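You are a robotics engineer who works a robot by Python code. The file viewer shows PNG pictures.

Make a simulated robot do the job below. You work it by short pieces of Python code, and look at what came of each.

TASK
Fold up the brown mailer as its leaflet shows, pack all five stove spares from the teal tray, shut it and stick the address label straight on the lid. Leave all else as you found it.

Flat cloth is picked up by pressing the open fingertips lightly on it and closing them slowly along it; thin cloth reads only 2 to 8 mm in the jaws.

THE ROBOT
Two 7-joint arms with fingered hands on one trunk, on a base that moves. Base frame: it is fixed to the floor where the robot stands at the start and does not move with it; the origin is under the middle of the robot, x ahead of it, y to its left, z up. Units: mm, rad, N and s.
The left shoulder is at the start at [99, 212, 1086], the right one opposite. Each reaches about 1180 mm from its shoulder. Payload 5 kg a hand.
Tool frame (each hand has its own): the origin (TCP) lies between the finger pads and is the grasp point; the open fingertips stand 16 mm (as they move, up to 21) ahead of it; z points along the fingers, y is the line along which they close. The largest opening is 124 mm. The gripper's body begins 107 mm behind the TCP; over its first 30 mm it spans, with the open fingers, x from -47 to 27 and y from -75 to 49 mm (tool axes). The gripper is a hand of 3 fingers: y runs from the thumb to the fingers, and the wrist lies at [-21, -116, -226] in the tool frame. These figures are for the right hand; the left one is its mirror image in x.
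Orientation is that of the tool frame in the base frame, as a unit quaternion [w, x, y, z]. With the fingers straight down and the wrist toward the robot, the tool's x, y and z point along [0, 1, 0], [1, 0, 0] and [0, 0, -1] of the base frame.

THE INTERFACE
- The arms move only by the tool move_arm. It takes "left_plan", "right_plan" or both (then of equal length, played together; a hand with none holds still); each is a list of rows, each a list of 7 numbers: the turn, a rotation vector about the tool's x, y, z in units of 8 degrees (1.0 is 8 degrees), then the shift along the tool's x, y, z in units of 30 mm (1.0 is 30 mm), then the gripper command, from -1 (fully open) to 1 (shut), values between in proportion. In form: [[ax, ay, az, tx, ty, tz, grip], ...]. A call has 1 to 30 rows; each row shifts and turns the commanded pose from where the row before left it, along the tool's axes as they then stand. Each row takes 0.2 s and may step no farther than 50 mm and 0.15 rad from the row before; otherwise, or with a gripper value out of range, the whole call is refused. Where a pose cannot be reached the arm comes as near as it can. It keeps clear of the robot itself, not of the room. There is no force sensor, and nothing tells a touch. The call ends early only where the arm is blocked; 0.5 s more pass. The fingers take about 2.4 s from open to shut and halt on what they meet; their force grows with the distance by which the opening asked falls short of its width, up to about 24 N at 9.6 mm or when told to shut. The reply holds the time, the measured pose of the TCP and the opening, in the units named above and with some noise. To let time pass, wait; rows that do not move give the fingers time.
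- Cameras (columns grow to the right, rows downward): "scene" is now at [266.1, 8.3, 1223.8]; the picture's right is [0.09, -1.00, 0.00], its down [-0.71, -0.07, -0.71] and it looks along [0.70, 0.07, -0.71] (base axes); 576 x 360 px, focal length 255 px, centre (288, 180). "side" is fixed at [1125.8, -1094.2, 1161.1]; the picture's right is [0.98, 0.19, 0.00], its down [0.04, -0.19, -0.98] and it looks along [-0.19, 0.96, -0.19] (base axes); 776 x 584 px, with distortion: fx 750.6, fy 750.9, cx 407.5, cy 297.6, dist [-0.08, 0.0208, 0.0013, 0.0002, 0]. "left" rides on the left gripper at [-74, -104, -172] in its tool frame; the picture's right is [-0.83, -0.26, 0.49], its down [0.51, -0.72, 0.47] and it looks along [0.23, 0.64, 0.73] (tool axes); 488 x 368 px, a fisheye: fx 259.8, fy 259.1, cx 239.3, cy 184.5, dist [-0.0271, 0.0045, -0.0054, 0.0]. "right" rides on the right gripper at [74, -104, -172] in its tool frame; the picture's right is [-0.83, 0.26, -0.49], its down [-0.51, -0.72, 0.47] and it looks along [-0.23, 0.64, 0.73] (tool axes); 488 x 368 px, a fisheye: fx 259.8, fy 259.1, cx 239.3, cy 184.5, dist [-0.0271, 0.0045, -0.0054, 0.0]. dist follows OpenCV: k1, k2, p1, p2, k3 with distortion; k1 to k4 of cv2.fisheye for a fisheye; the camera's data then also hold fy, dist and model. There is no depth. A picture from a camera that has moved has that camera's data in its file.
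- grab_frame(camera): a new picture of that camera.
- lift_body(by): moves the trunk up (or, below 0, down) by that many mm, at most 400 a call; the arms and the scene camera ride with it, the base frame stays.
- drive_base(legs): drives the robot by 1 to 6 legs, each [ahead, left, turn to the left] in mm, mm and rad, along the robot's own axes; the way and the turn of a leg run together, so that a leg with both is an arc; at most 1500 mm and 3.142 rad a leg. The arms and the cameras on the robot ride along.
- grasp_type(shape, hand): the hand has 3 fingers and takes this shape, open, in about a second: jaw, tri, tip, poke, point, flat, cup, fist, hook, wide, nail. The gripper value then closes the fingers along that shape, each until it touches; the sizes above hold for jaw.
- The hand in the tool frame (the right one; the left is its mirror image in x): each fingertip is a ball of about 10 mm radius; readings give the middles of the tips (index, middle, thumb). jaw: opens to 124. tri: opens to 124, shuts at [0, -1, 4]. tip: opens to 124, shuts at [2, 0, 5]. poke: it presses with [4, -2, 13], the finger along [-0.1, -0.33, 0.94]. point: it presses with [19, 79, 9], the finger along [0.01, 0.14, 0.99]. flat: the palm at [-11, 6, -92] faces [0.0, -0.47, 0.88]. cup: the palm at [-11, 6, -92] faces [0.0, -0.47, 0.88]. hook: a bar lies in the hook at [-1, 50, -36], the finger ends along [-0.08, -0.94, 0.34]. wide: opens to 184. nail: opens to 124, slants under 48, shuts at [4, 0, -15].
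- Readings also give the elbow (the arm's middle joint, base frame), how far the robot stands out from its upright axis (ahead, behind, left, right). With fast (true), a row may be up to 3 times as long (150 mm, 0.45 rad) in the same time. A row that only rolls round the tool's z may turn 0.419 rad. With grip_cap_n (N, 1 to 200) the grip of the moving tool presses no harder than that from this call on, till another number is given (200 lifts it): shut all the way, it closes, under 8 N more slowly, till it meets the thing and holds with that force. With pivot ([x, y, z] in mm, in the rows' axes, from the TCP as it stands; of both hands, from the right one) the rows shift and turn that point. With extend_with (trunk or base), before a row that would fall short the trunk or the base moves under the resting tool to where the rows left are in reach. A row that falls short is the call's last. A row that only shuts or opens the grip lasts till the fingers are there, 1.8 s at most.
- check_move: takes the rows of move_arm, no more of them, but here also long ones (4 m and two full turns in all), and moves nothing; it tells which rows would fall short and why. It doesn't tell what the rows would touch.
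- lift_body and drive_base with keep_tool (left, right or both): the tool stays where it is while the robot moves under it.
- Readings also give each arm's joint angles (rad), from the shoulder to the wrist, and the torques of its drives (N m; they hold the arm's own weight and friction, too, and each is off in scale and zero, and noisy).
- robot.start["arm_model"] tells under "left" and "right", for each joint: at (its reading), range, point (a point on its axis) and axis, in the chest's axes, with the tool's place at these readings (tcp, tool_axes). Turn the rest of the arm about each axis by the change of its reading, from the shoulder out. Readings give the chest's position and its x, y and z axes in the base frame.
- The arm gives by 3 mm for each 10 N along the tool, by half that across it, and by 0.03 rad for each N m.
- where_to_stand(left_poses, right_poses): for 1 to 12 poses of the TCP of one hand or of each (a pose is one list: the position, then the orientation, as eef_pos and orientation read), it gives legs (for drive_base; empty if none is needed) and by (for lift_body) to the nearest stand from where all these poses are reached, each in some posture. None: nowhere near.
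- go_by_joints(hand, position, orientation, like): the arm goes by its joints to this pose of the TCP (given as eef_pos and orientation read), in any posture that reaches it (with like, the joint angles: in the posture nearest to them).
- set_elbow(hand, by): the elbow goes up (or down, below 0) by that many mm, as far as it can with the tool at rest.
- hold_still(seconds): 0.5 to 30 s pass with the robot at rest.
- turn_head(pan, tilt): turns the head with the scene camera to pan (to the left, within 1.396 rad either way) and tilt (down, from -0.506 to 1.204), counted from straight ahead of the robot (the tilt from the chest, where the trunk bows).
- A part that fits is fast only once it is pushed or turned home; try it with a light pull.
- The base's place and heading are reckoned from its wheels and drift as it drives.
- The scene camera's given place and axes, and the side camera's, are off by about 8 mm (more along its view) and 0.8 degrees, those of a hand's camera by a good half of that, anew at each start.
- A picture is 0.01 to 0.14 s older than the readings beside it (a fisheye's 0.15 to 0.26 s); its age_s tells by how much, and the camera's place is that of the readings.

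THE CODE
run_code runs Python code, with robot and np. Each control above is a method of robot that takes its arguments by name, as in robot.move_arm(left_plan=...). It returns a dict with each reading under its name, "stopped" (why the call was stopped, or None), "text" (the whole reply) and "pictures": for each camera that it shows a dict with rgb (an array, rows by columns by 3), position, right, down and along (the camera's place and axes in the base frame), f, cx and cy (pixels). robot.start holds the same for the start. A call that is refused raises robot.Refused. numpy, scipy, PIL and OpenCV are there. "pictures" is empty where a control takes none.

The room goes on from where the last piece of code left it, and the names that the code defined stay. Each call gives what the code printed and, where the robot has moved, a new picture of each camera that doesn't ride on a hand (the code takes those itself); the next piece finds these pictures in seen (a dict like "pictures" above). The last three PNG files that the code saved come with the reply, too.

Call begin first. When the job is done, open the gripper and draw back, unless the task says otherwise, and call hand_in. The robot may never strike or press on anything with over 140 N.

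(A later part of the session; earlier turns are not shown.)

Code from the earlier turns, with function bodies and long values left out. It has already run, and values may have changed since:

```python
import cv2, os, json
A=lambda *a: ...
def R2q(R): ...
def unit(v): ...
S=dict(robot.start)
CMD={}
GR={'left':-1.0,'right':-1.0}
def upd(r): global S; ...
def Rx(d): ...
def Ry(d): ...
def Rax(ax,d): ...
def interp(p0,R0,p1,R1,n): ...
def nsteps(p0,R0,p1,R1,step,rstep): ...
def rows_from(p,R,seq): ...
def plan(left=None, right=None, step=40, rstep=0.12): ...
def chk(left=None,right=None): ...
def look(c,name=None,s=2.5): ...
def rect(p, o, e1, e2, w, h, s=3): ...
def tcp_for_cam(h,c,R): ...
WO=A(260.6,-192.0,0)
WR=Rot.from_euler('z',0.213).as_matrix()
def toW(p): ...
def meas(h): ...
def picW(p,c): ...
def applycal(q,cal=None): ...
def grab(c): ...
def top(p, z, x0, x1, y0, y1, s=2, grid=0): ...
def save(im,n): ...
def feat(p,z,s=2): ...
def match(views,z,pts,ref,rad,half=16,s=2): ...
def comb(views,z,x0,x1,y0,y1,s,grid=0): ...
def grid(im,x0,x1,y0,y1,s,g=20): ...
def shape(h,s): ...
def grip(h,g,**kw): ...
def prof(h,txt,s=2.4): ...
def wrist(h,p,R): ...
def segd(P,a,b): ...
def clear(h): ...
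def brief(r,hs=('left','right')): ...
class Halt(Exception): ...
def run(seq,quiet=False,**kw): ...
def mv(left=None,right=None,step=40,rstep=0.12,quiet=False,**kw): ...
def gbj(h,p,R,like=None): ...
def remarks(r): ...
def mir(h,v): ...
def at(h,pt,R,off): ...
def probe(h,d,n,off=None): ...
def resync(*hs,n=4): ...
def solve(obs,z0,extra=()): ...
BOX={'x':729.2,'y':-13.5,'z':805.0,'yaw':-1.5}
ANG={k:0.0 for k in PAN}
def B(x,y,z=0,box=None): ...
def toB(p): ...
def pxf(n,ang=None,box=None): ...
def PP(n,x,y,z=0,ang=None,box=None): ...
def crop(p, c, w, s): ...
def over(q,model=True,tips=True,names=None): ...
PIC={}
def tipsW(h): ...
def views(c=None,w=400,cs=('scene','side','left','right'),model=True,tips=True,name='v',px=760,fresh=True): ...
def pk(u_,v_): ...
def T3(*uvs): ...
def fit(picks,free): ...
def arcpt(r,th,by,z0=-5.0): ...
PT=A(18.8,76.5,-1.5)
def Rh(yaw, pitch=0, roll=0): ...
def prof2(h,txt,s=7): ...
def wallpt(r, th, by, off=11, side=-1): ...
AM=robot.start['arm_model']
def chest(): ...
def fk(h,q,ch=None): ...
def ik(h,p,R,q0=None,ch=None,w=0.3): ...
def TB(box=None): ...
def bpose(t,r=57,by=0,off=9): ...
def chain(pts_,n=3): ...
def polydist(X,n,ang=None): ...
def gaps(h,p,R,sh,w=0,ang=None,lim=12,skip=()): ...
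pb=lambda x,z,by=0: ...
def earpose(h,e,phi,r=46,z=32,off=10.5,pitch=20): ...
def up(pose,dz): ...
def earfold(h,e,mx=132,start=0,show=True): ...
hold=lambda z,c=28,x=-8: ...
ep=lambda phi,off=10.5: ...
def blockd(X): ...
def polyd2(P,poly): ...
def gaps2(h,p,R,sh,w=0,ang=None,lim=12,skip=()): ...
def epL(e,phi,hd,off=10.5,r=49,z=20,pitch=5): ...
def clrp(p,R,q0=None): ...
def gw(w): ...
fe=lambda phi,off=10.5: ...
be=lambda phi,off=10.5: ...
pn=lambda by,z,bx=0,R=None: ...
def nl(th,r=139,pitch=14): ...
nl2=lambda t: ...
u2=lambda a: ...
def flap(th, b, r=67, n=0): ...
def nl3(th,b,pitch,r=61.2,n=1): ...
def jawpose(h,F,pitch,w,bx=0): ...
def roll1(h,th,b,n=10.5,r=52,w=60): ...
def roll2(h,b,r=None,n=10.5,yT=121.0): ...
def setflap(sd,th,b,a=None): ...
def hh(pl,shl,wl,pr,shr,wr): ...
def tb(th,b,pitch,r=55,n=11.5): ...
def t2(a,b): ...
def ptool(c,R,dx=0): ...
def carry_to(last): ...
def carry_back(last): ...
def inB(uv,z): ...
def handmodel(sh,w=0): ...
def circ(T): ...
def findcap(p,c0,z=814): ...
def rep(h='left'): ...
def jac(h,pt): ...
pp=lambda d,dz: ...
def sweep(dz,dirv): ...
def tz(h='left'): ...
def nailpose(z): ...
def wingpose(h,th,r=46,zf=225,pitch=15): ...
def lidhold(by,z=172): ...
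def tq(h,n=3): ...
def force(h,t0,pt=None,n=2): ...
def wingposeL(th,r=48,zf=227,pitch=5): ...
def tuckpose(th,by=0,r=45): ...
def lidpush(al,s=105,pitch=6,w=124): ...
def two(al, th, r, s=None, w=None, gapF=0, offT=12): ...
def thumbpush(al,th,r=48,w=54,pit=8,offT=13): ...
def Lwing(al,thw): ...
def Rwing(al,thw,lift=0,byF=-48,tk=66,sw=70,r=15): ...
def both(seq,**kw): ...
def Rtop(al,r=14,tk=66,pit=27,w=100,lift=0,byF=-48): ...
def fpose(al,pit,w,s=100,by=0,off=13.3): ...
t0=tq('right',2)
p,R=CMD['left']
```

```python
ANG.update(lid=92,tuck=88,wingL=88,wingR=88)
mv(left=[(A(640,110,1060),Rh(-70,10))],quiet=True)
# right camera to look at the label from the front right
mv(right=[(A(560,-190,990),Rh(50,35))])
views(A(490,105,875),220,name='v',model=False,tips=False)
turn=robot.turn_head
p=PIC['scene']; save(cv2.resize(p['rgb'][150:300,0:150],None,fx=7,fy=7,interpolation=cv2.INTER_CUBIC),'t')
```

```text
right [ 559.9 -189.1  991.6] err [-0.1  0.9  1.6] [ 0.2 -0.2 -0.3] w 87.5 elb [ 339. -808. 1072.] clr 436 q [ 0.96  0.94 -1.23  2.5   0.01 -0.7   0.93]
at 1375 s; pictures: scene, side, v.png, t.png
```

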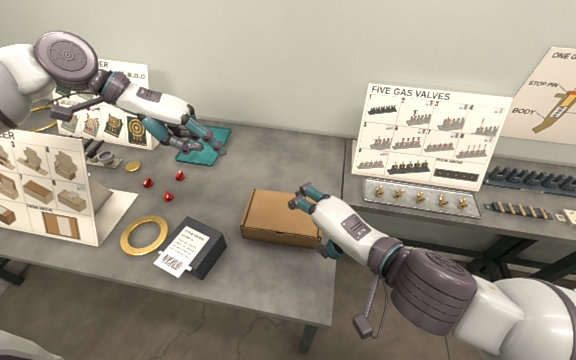

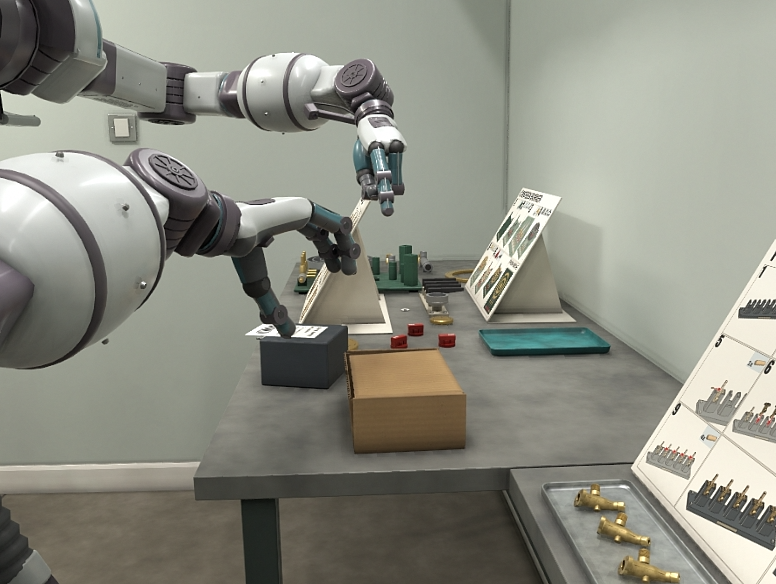

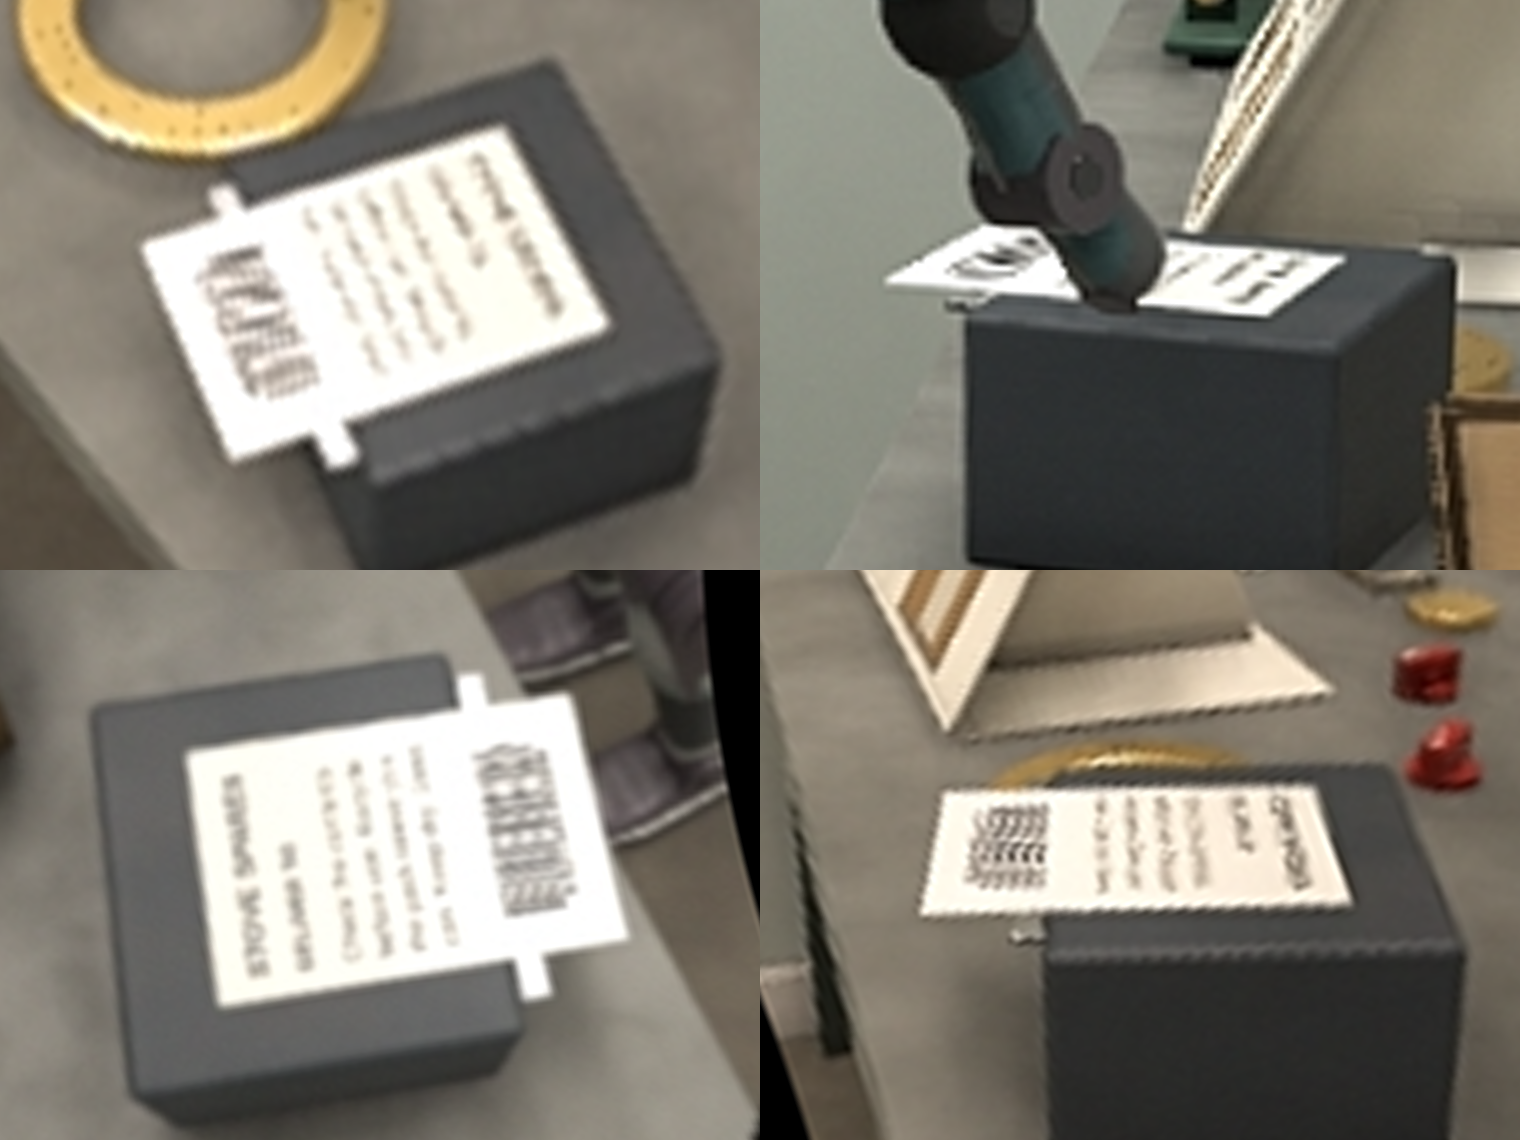

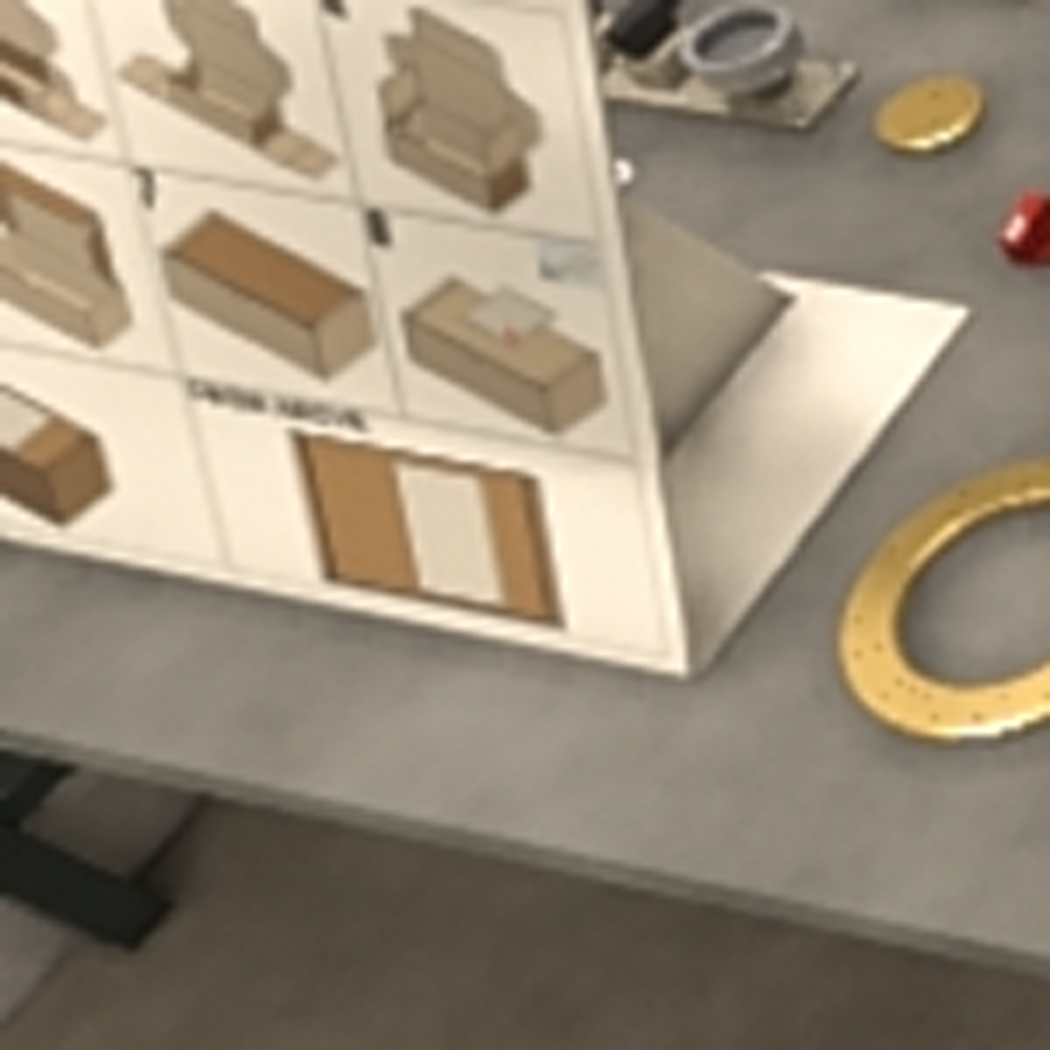

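```python
LB={}
for n,pts in dict(nL=[(141,243),(627,938),(946,791)],nR=[(235,463),(570,695),(920,914),(886,281)],fR=[(613,322),(186,753),(1354,905),(1272,316)],fL=[(504,125),(219,1008),(1311,786),(1345,256)],
                  blkFR=[(722,360),(93,712),(1464,945),(1337,348)],blkNR=[(375,478),(447,655),(1046,955),(968,322)],barR=[(332,468),(458,676),(1012,938),(946,305)]).items():
    X,e=T3(*pts); LB[n]=X; print(n,X.round(1),np.round(e,1))
print(np.linalg.norm(LB['nL']-LB['nR']),np.linalg.norm(LB['fL']-LB['fR']),np.linalg.norm(LB['nL']-LB['fL']),np.linalg.norm(LB['nR']-LB['fR']))
u=(LB['fL']+LB['fR']-LB['nL']-LB['nR'])/2; print(np.degrees(np.arctan2(u[1],u[0])),np.degrees(np.arcsin(u[2]/np.linalg.norm(u))))
print(S['robot x, y, heading'],S['trunk travel left (down, up)'],S['stands out'])
```

```text
nL [438.6 153.9 880.2] [0.7 2.9 2.3]
nR [421.4  78.7 879.3] [2.2 3.  1.8 1.2]
fR [534.3  54.8 879.5] [1.6 2.8 1.6 0.4]
fL [549.3 129.4 879.8] [2.  2.1 1.7 2.1]
blkFR [554.8  29.9 876.9] [1.3 2.3 1.6 0.8]
blkNR [450.2  52.7 876.6] [2.3 2.9 1.6 1.5]
barR [444.3  61.2 877.6] [0.2 2.9 0.4 3.1]
77.1410461361531 76.08319471802729 113.38574091461982 115.40959759009023
-12.23102500097674 -0.028868083110242727
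[405.2, -395.2, 0.214] [-503.0, 61.0] [586.0, 260.0, 768.0, 662.0]
at 1375 s; pictures: none, as the robot has not moved
```

```python
LN=(LB['nL']+LB['nR'])/2; LF=(LB['fL']+LB['fR'])/2; lyaw=-12.2
Rp=Rh(lyaw,90); pp=at('left',LN+unit(LF-LN)*12,Rp,(0,0,4))
Rq=Rh(BOX['yaw'],72.5); pq=at('left',B(-41,-13,99),Rq,(0,0,4))
Rr_=Rh(BOX['yaw']+95,12); pr_=at('right',B(54,-13,84),Rr_,PT)
o,C=chest(); print(o,C.round(2))
for back,left,dz in ((200,0,0),(260,0,0),(260,60,0),(260,60,-120),(320,60,-120)):
    ch=(o+A(-back,left,dz),C); out=[]
    for h,p,R,q0 in (('left',pp-Rp[:,2]*50,Rp,[0.3,0.6,-1,1.9,-0.5,-1,0.5]),('left',pp,Rp,[0.3,0.6,-1,1.9,-0.5,-1,0.5]),('left',pq,Rq,[0.6,0.5,-1,1.7,-0.5,-1,0.9]),('right',pr_,Rr_,[1,0.6,-0.6,1.3,1.6,-1.3,-0.9])):
        q,er,el=ik(h,p,R,q0,ch); print(back,left,dz,h,round(er,1),q.round(2),el.round(0),wrist(h,p,R).round(0))
def pose7(p,R): return [float(x) for x in WR@A(p)+WO]+R2q(WR@R)
r=robot.where_to_stand(left_poses=[pose7(pp-Rp[:,2]*50,Rp),pose7(pp,Rp),pose7(pq,Rq)],right_poses=[pose7(pr_,Rr_)]); print(r['text'][:600])
print(AM['left']['range'])
```

```text
[ 124.892 -228.157 1323.2  ] [[ 0.94 -0.    0.33]
 [ 0.    1.    0.  ]
 [-0.33 -0.    0.94]]
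200 0 0 left 0.0 [ 0.47  1.17 -1.25  1.78 -1.94 -1.59  2.67] [ -15.  410. 1101.] [172. 193. 764.]
200 0 0 left 0.0 [ 0.56  1.12 -1.25  1.74 -1.91 -1.52  2.68] [   7.  399. 1085.] [221. 183. 764.]
200 0 0 left 0.0 [ 0.71  0.58 -1.06  1.79 -1.38 -1.15  1.85] [112. 222. 936.] [ 370. -131.  863.]
200 0 0 right 0.0 [ 1.41  0.09 -0.75  0.61  1.53 -1.45 -1.51] [ 378. -458. 1112.] [ 802. -341. 1069.]
260 0 0 left 0.0 [ 0.59  1.12 -1.27  1.71 -1.89 -1.52  2.71] [ -47.  400. 1089.] [172. 193. 764.]
260 0 0 left 0.0 [ 0.71  1.07 -1.34  1.65 -1.85 -1.48  2.72] [ -14.  387. 1079.] [221. 183. 764.]
260 0 0 left 0.0 [ 0.8   0.54 -1.06  1.66 -1.36 -1.1   1.89] [ 90. 202. 943.] [ 370. -131.  863.]
260 0 0 right 21.1 [ 1.59 -0.04 -0.93  0.16  1.74 -1.36 -1.76] [ 344. -389. 1191.] [ 802. -341. 1069.]
260 60 0 left 0.0 [ 0.59  1.06 -1.28  1.76 -1.9  -1.48  2.6 ] [ -39.  443. 1063.] [172. 193. 764.]
260 60 0 left 0.0 [ 0.68  1.   -1.29  1.7  -1.87 -1.43  2.62] [ -11.  428. 1050.] [221. 183. 764.]
260 60 0 left 0.0 [ 0.82  0.44 -1.1   1.62 -1.36 -1.14  1.84] [108. 219. 930.] [ 370. -131.  863.]
260 60 0 right 18.3 [ 1.59  0.02 -0.89  0.16  1.71 -1.42 -1.8 ] [ 347. -360. 1191.] [ 802. -341. 1069.]
260 60 -120 left 0.0 [ 0.51  1.21 -1.08  2.05 -1.83 -1.34  2.5 ] [ -66.  480. 1003.] [172. 193. 764.]
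260 60 -120 left 0.0 [ 0.6   1.14 -1.08  1.98 -1.79 -1.27  2.51] [-41. 466. 981.] [221. 183. 764.]
260 60 -120 left 0.0 [ 0.8   0.44 -0.93  1.84 -1.22 -1.04  1.55] [105. 219. 809.] [ 370. -131.  863.]
260 60 -120 right 3.4 [ 1.71  0.01 -0.71  0.16  1.55 -1.58 -1.69] [ 359. -360. 1130.] [ 802. -341. 1069.]
320 60 -120 left 0.0 [ 0.61  1.15 -1.08  1.95 -1.79 -1.27  2.54] [-98. 466. 984.] [172. 193. 764.]
320 60 -120 left 0.0 [ 0.71  1.08 -1.1   1.87 -1.77 -1.21  2.56] [-68. 450. 966.] [221. 183. 764.]
320 60 -120 left 0.0 [ 0.89  0.4  -0.93  1.69 -1.2  -0.99  1.62] [ 82. 203. 825.] [ 370. -131.  863.]
320 60 -120 right 40.2 [ 1.71  0.   -0.6   0.16  1.43 -1.45 -1.71] [ 299. -361. 1134.] [ 802. -341. 1069.]
legs: []
by: 0.0
[[-1.15192, 2.96706], [-0.40143, 2.56563], [-2.56563, 2.56563], [0.03491, 2.51327], [-2.86234, 2.86234], [-2.00713, 2.00713], [-3.00197, 3.00197]]
at 1375 s; pictures: scene, side
```

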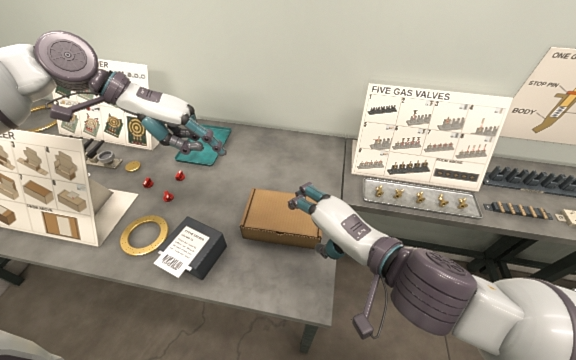

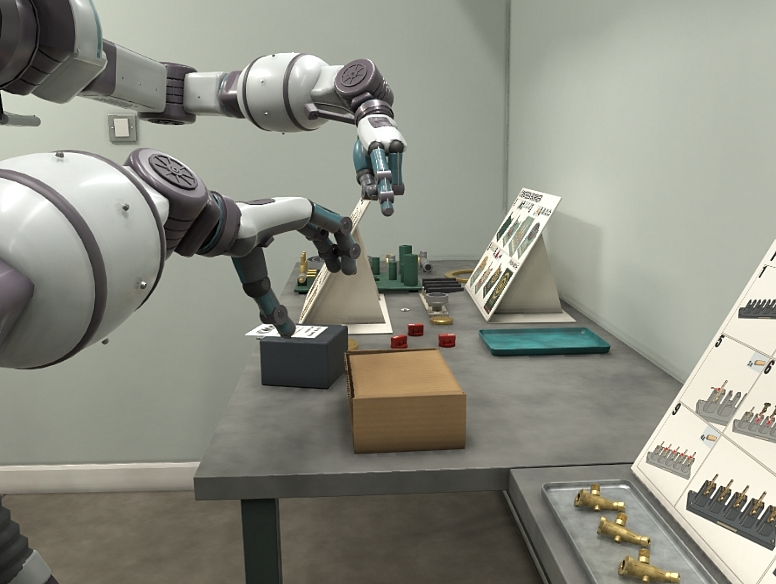

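```python
mv(right=[(A(640,-400,1020),Rh(70,15),-1.0)],quiet=True)
r=upd(robot.drive_base(legs=[[-150,0,0]])); print(r['stopped'],S['robot x, y, heading'],remarks(r))
resync('left','right',n=2); brief(r)
shape('left','jaw')
pre=pp-Rp[:,2]*60
way=[(A(440,90,1070),Rh(-35,30)),(A(380,110,1020),Rh(-15,60)),(pre+A(0,0,70),Rh(lyaw,85)),(pre,Rp)]
r=chk(left=way)
q=S['left_joint angles']
for p,R in way:
    q,er,el=ik('left',p,R,q); print(round(er,1),q.round(2),el.round(0),wrist('left',p,R).round(0))
```

```text
None [257.2, -425.9, 0.214] []
resync left [-150.4    2.3   -0.5]
resync right [-149.7    0.2   -0.2]
left [ 489.7  112.3 1059.4] err [ 0.1  0.  -0. ] [-0.  0.  0.] w 118.8 elb [  62.  458. 1275.] clr 253 q [ 1.02  1.47 -0.76  2.04  2.08 -0.96 -0.89]
right [ 490.4 -399.8 1019.8] err [ 0.1 -0.  -0. ] [ 0.  0. -0.] w 119.9 elb [ 155. -889. 1268.] clr 504 q [ 1.59  1.29 -1.48  2.18  1.82 -0.61 -0.57]
every row is in reach
left fingertips at the last pose, as now bent (base frame): [[609.0, 3.0, 948.0], [609.0, 28.0, 949.0], [607.0, 11.0, 810.0]]
0.0 [ 0.92  1.85 -1.05  2.42  2.24  0.09 -0.82] [ -48.  451. 1410.] [ 277.  230. 1208.]
0.0 [ 0.69  1.72 -1.46  2.44  1.6   1.16 -0.65] [ -16.  461. 1351.] [ 140.  196. 1033.]
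0.0 [ 0.6   1.39 -1.5   2.07  1.28  1.62 -0.59] [  28.  446. 1198.] [154. 198. 854.]
0.0 [ 0.5   1.22 -1.41  1.84  1.19  1.71 -0.53] [  32.  420. 1123.] [163. 196. 764.]
at 1381 s; pictures: scene, side
```

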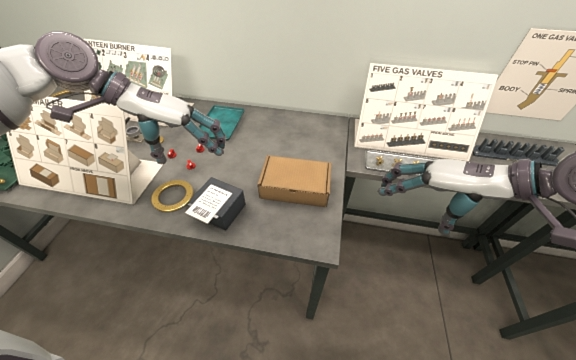

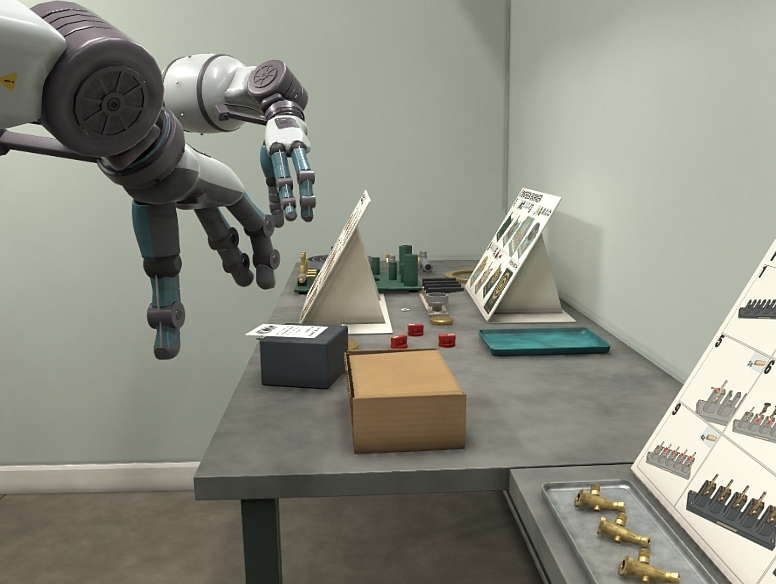

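```python
p=grab('scene'); im=p['rgb']
src=np.float32([[17,187],[132,204],[128,150],[3,137]])
q=[(83,173),(120,178),(122,198),(86,193)]
H=cv2.getPerspectiveTransform(np.float32(q),np.float32([[250,200],[686,200],[686,474],[250,474]]))
save(cv2.warpPerspective(im,H,(900,600),flags=cv2.INTER_CUBIC),'t')
GR['left']=-1.0
for i,w in enumerate(way[:3]):
    mv(left=w+(gw(36),))
views(A(470,110,880),260,name='v',model=False)
```

```text
left [ 440.3   89.3 1069.9] err [ 0.3 -0.7 -0.1] [-0.2  0.   0.3] w 41.3 elb [ -44.  452. 1408.] clr 324 q [ 0.91  1.85 -1.04  2.42  2.28  0.1  -0.86]
left [ 379.9  111.5 1019. ] err [-0.1  1.5 -1. ] [-0.2 -0.2 -0.2] w 35.2 elb [ -37.  460. 1340.] clr 321 q [ 1.05  1.72 -1.79  2.44  1.58  1.1  -0.64]
left [379.2 125.3 950.2] err [-0.  -2.   0.5] [-0.2  0.  -0.2] w 35.2 elb [  58.  449. 1206.] clr 291 q [ 0.98  1.37 -1.92  2.06  1.32  1.7  -0.61]
at 1388 s; pictures: scene, side, t.png, v.png
```

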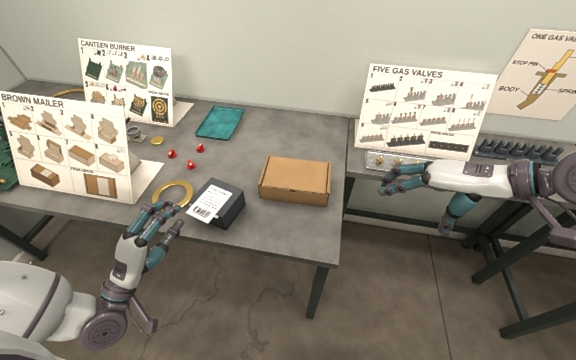

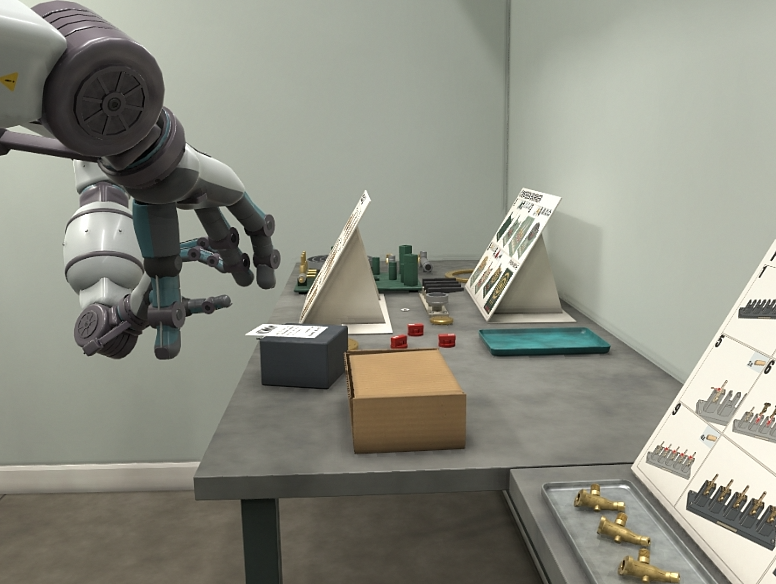

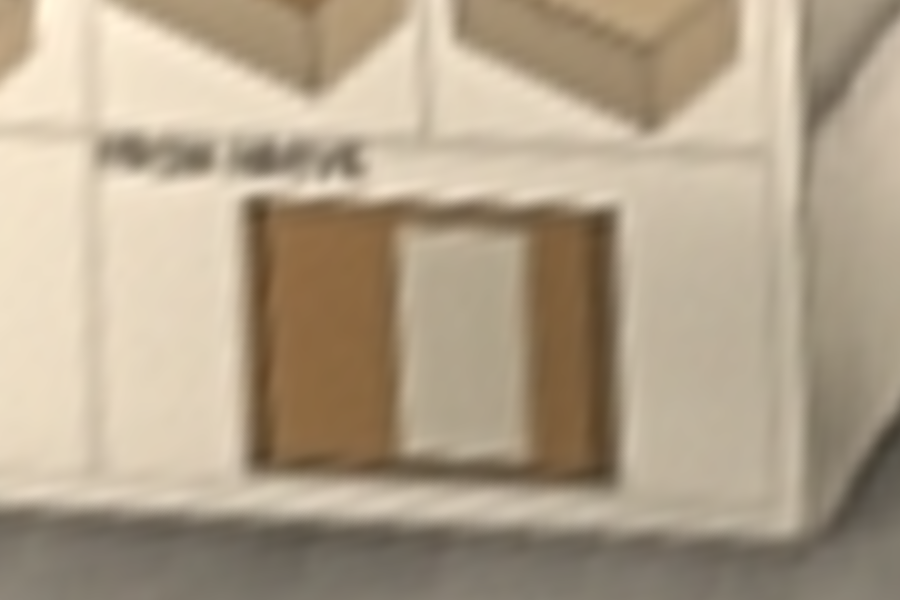

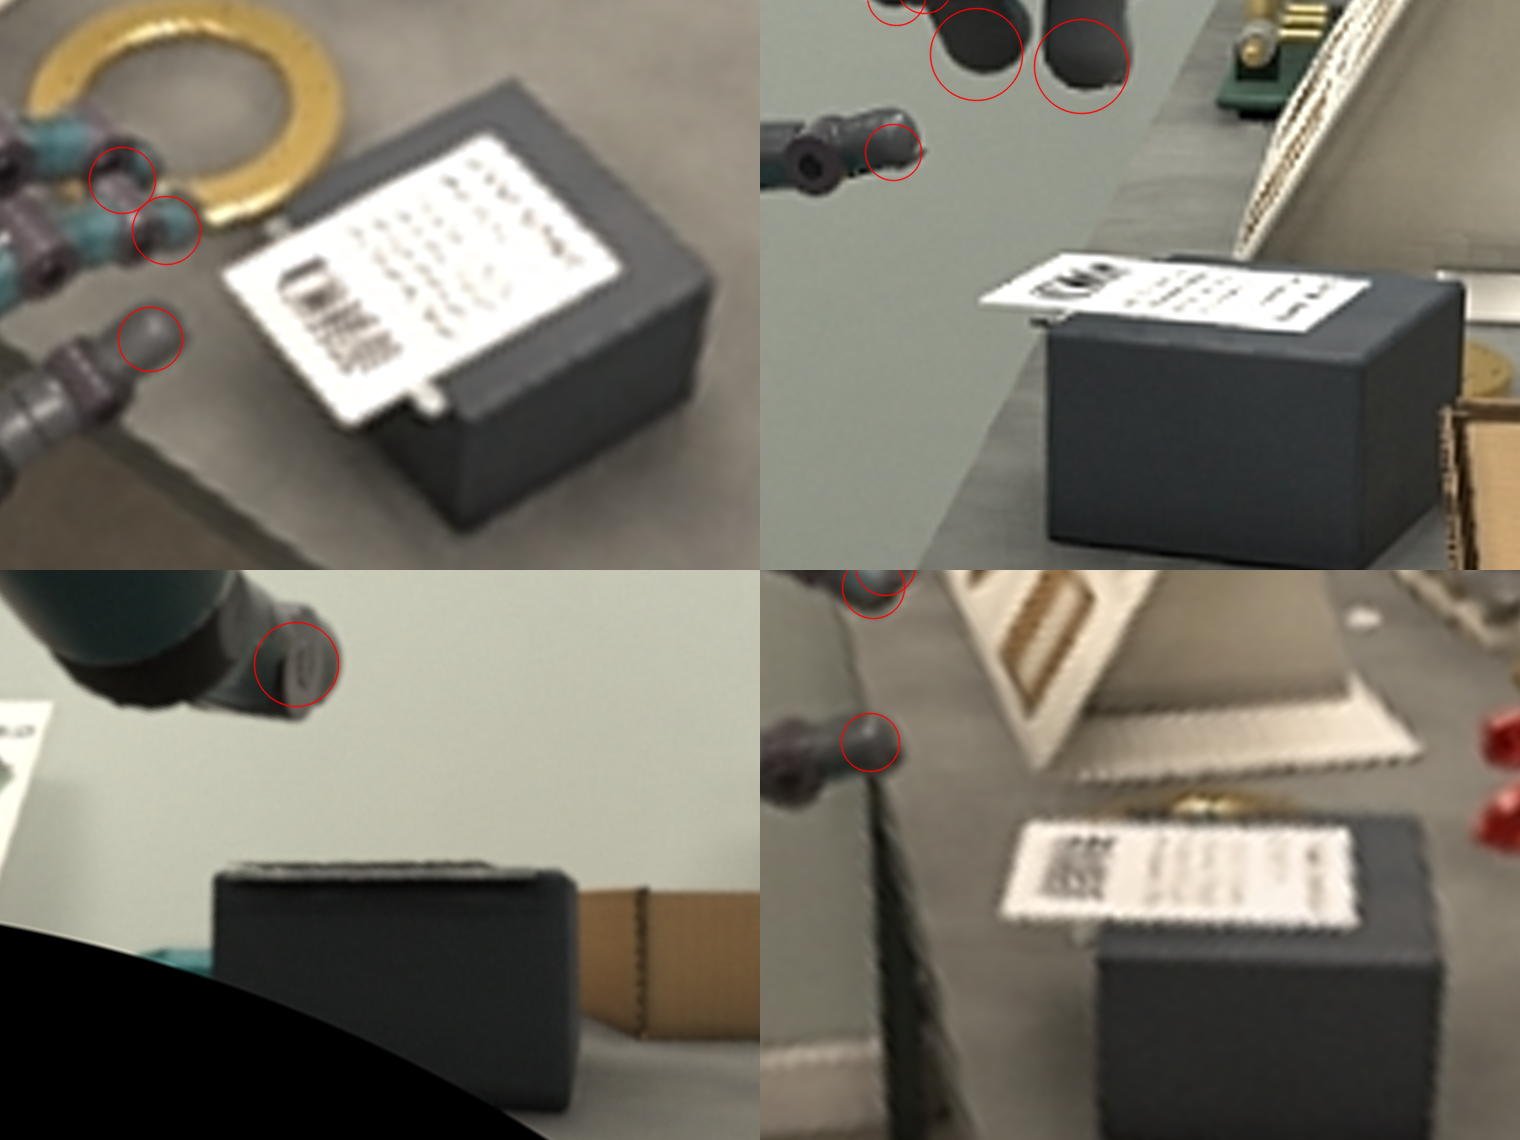

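```python
L2={}
for n,pts in dict(nL=[(221,273),(1027,820),(228,865)],nR=[(351,426),(1003,919),(495,864)],fR=[(624,268),(1359,925)],fL=[(491,134),(1351,829)]).items():
    X,e=T3(*pts); L2[n]=X; print(n,X.round(1),np.round(e,1),(X-LB[n]).round(1))
print(PIC['left']['position'])
pre=pp-Rp[:,2]*40
mv(left=(pre+A(-10,0,0),Rp),step=20); resync('left',n=2); mv(left=(pre,Rp),step=10)
views(A(430,116,880),170,name='v',model=False)
```

```text
nL [437.  155.1 876.2] [1.6 1.4 1. ] [-1.6  1.2 -4. ]
nR [420.9  76.5 875.7] [2.3 0.9 1.8] [-0.6 -2.2 -3.5]
fR [534.   55.  876.1] [1.1 1.1] [-0.3  0.2 -3.4]
fL [550.  130.  876.8] [1.1 1.1] [ 0.8  0.6 -3.1]
[189.754  94.086 864.964]
left [388.7 123.1 880.2] err [-0.   0.   0.5] [-0.  -0.1 -0.1] w 35.2 elb [  98.  417. 1138.] clr 272 q [ 0.94  1.2  -1.93  1.83  1.3   1.85 -0.59]
resync left [-0.3 -0.   0.6]
left [398.4 123.6 877.9] err [-0.3  0.5 -1.8] [ 0.  -0.1 -0.1] w 35.2 elb [ 101.  414. 1139.] clr 268 q [ 0.94  1.19 -1.92  1.83  1.31  1.84 -0.58]
at 1391 s; pictures: scene, side, v.png
```

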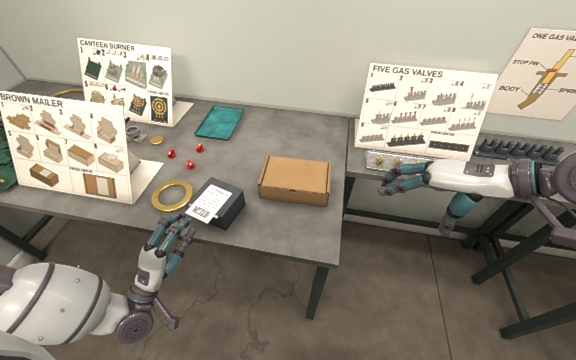

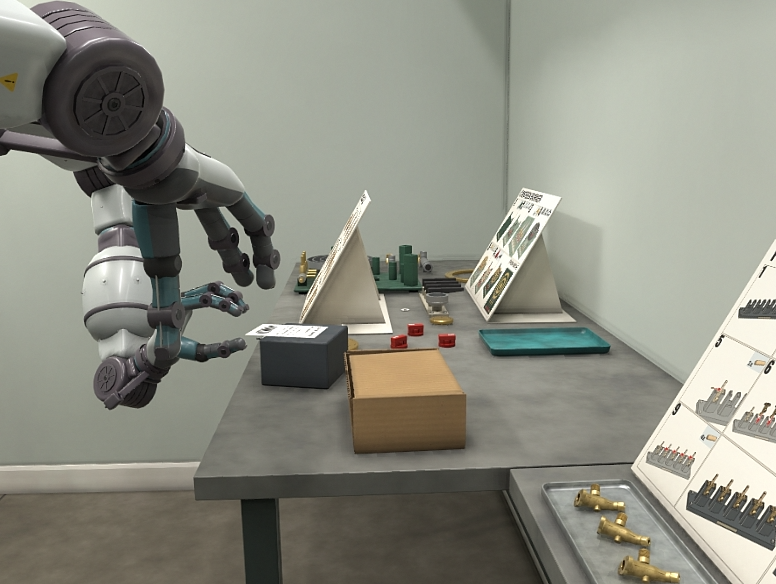

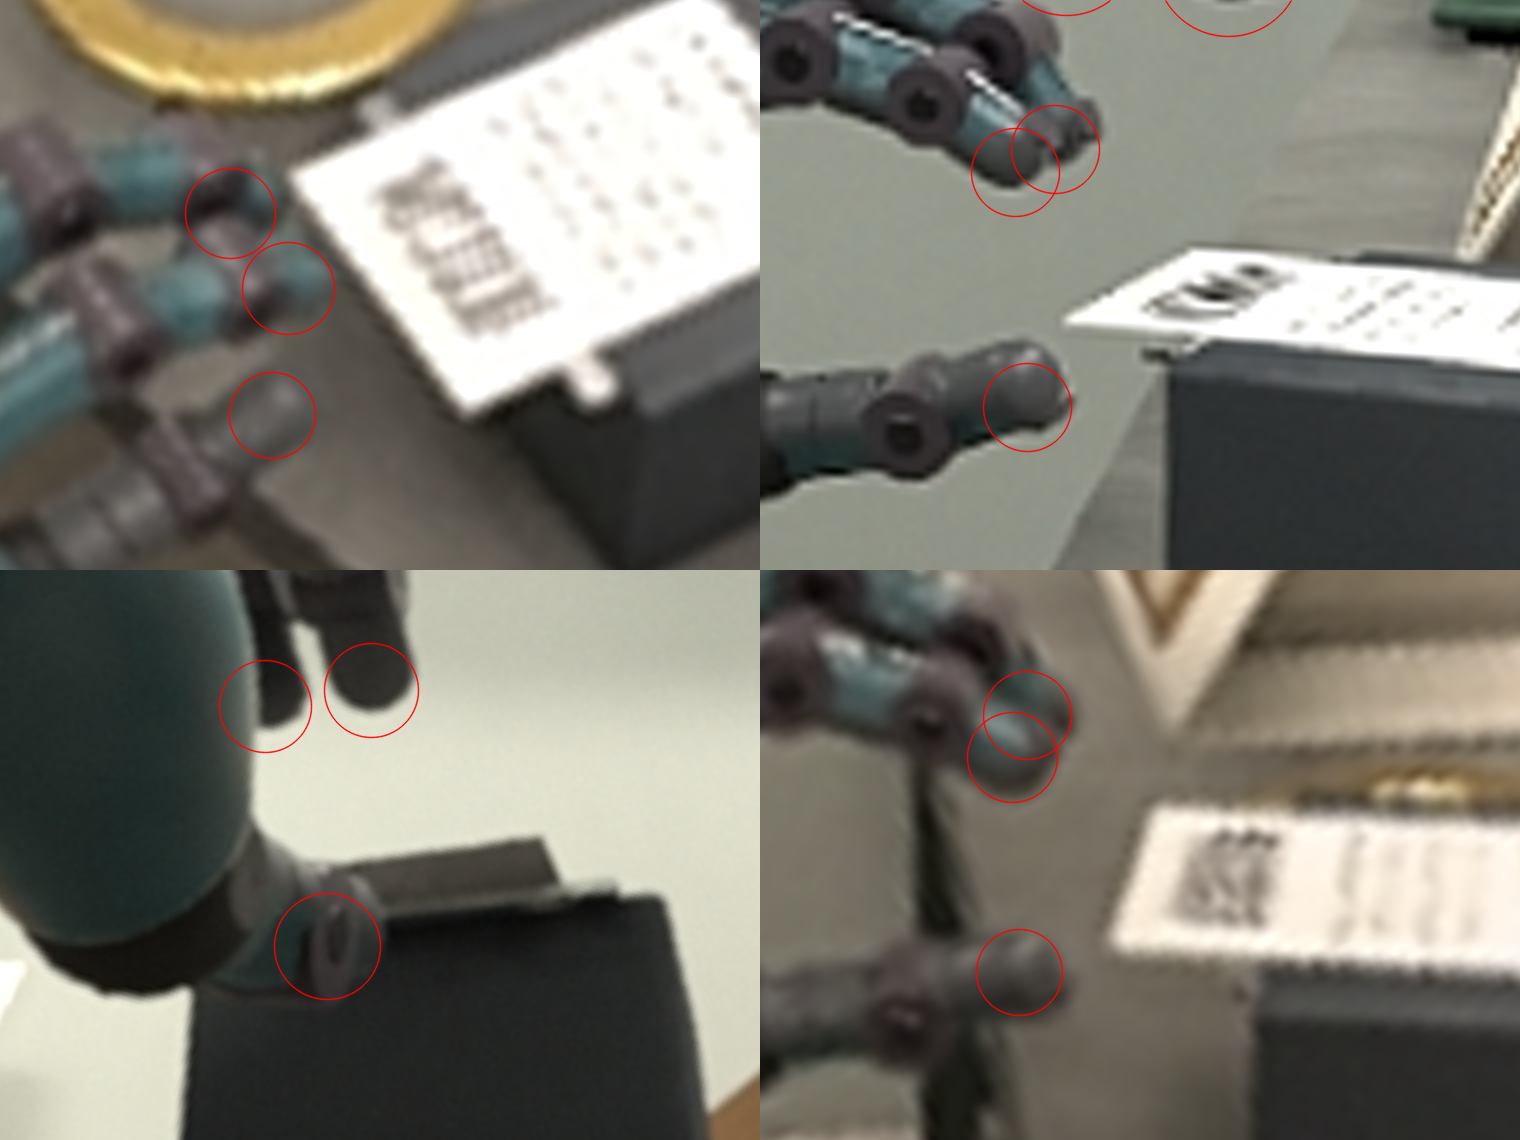

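```python
p0=CMD['left'][0]
pg=p0+A(0,0,-3.7)+Rp[:,2]*38+Rp[:,0]*(-2)
mv(left=[(p0+A(0,0,-3.7)+Rp[:,0]*(-2),Rp,gw(26)),(pg,Rp)],step=8)
grip('left',gw(12),grip_cap_n=200); upd(robot.hold_still(seconds=0.6))
views(A(440,114,877),130,name='v',model=False,tips=False)
```

```text
left [434.8 111.8 874.7] err [-0.7 -1.3 -1.3] [ 0.1  0.1 -0. ] w 27.2 elb [ 116.  406. 1126.] clr 264 q [ 0.96  1.15 -1.88  1.79  1.34  1.79 -0.56]
at 1395 s; pictures: scene, side, v.png
```

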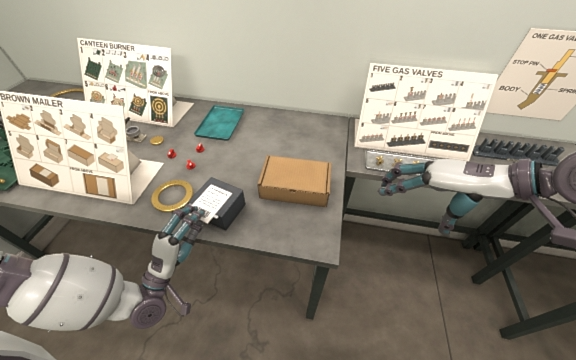

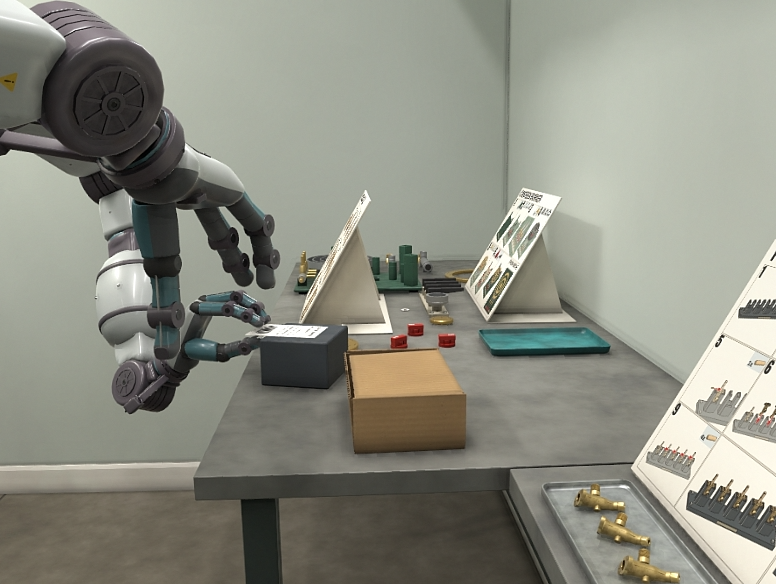

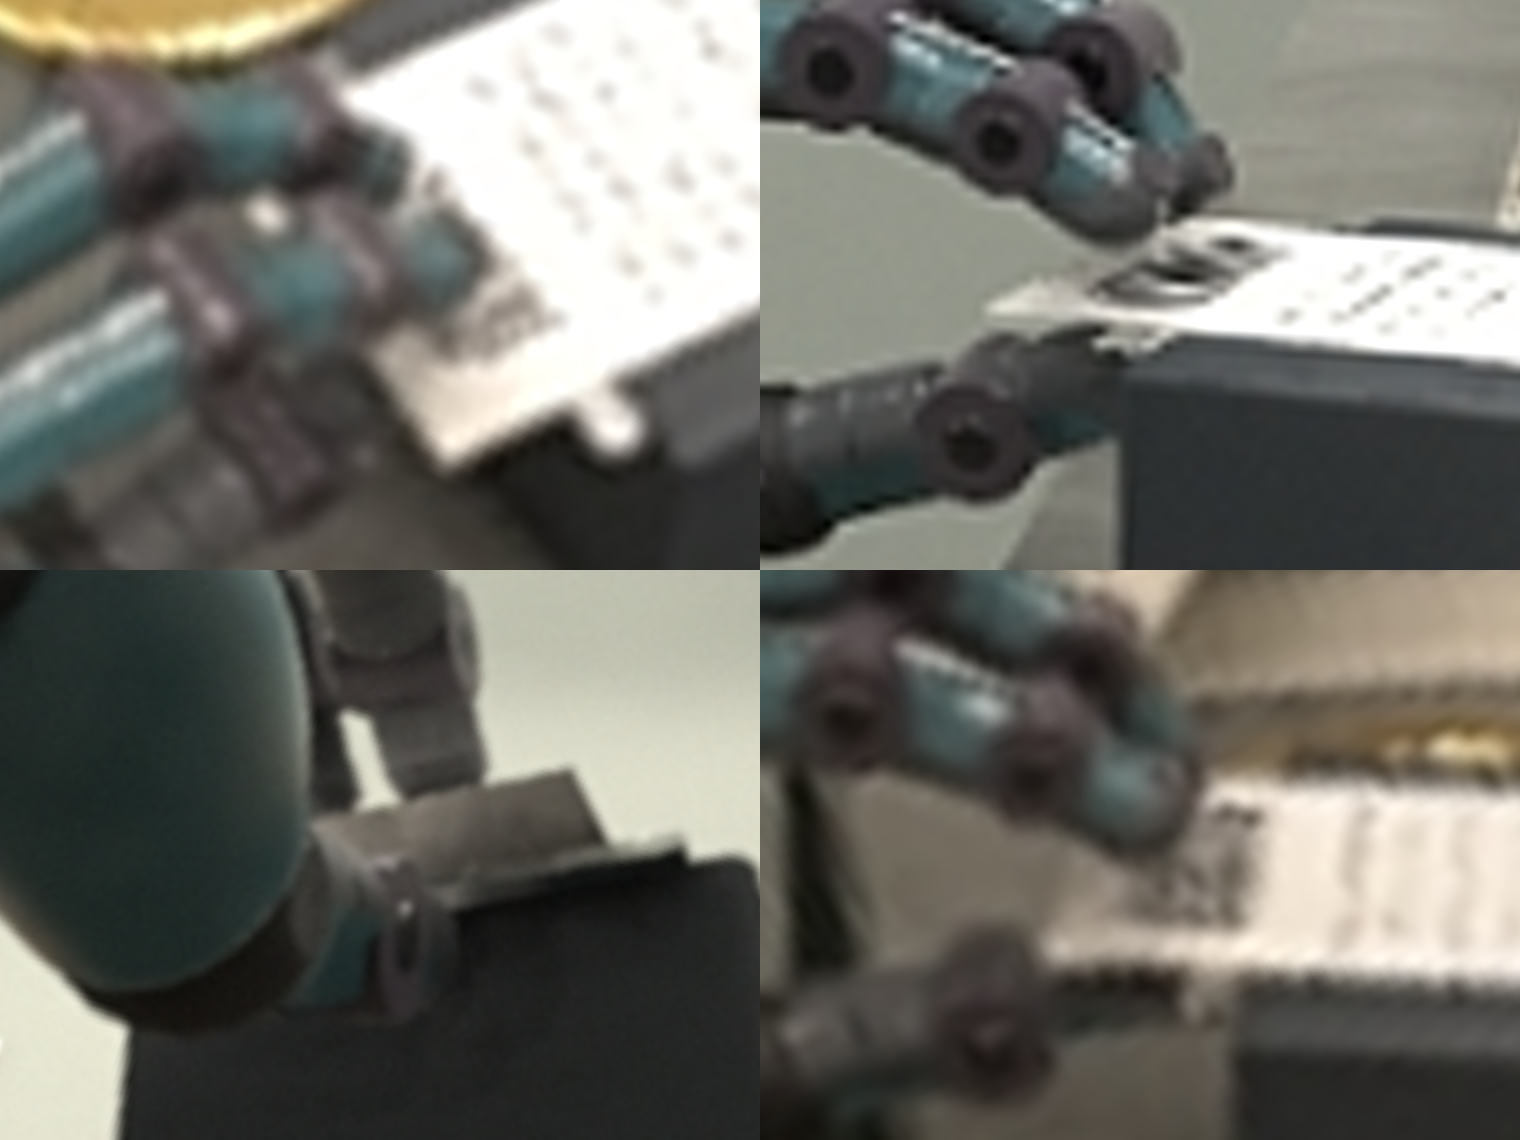

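```python
mv(left=(pg+Rp[:,2]*2+A(0,0,0.5),Rp),quiet=True)
grip('left',1.0,grip_cap_n=14); upd(robot.hold_still(seconds=0.7)); print(S['left_gripper_width'],S['left_fingertips'])
views(A(470,108,880),200,name='v0',model=False,tips=False,cs=('side','right'))
t0=tq('left',2)
p0=CMD['left'][0]
mv(left=(p0+A(0,0,5)-Rp[:,2]*2,Rp),step=2); print(force('left',t0,n=1))
mv(left=(p0+A(0,0,14)-Rp[:,2]*8,Rp),step=2); print(force('left',t0,n=1),S['left_gripper_width'],S['left_fingertips'])
views(A(470,108,880),200,name='v',model=False,tips=False)
```

```text
0.0 [[-7.9, 6.9, 4.8], [15.6, 6.7, 4.5], [0.2, -9.3, 3.3]]
left [435.3 112.  880.3] err [-0.1 -1.1 -1.2] [-0.  -0.   0.2] w 0.0 elb [ 117.  410. 1133.] clr 265 q [ 0.98  1.16 -1.9   1.8   1.35  1.79 -0.57]
[ 0.6 -0.7  0.6]
left [429.  114.8 890. ] err [-0.6  0.5 -0.5] [0.1 0.  0.2] w 0.0 elb [ 110.  413. 1138.] clr 266 q [ 0.98  1.18 -1.9   1.83  1.34  1.78 -0.57]
[ 0.2 -0.6  0.1] 0.0 [[-7.9, 6.9, 4.8], [15.6, 6.7, 4.5], [0.2, -9.3, 3.3]]
at 1402 s; pictures: scene, side, v0.png, v.png
```

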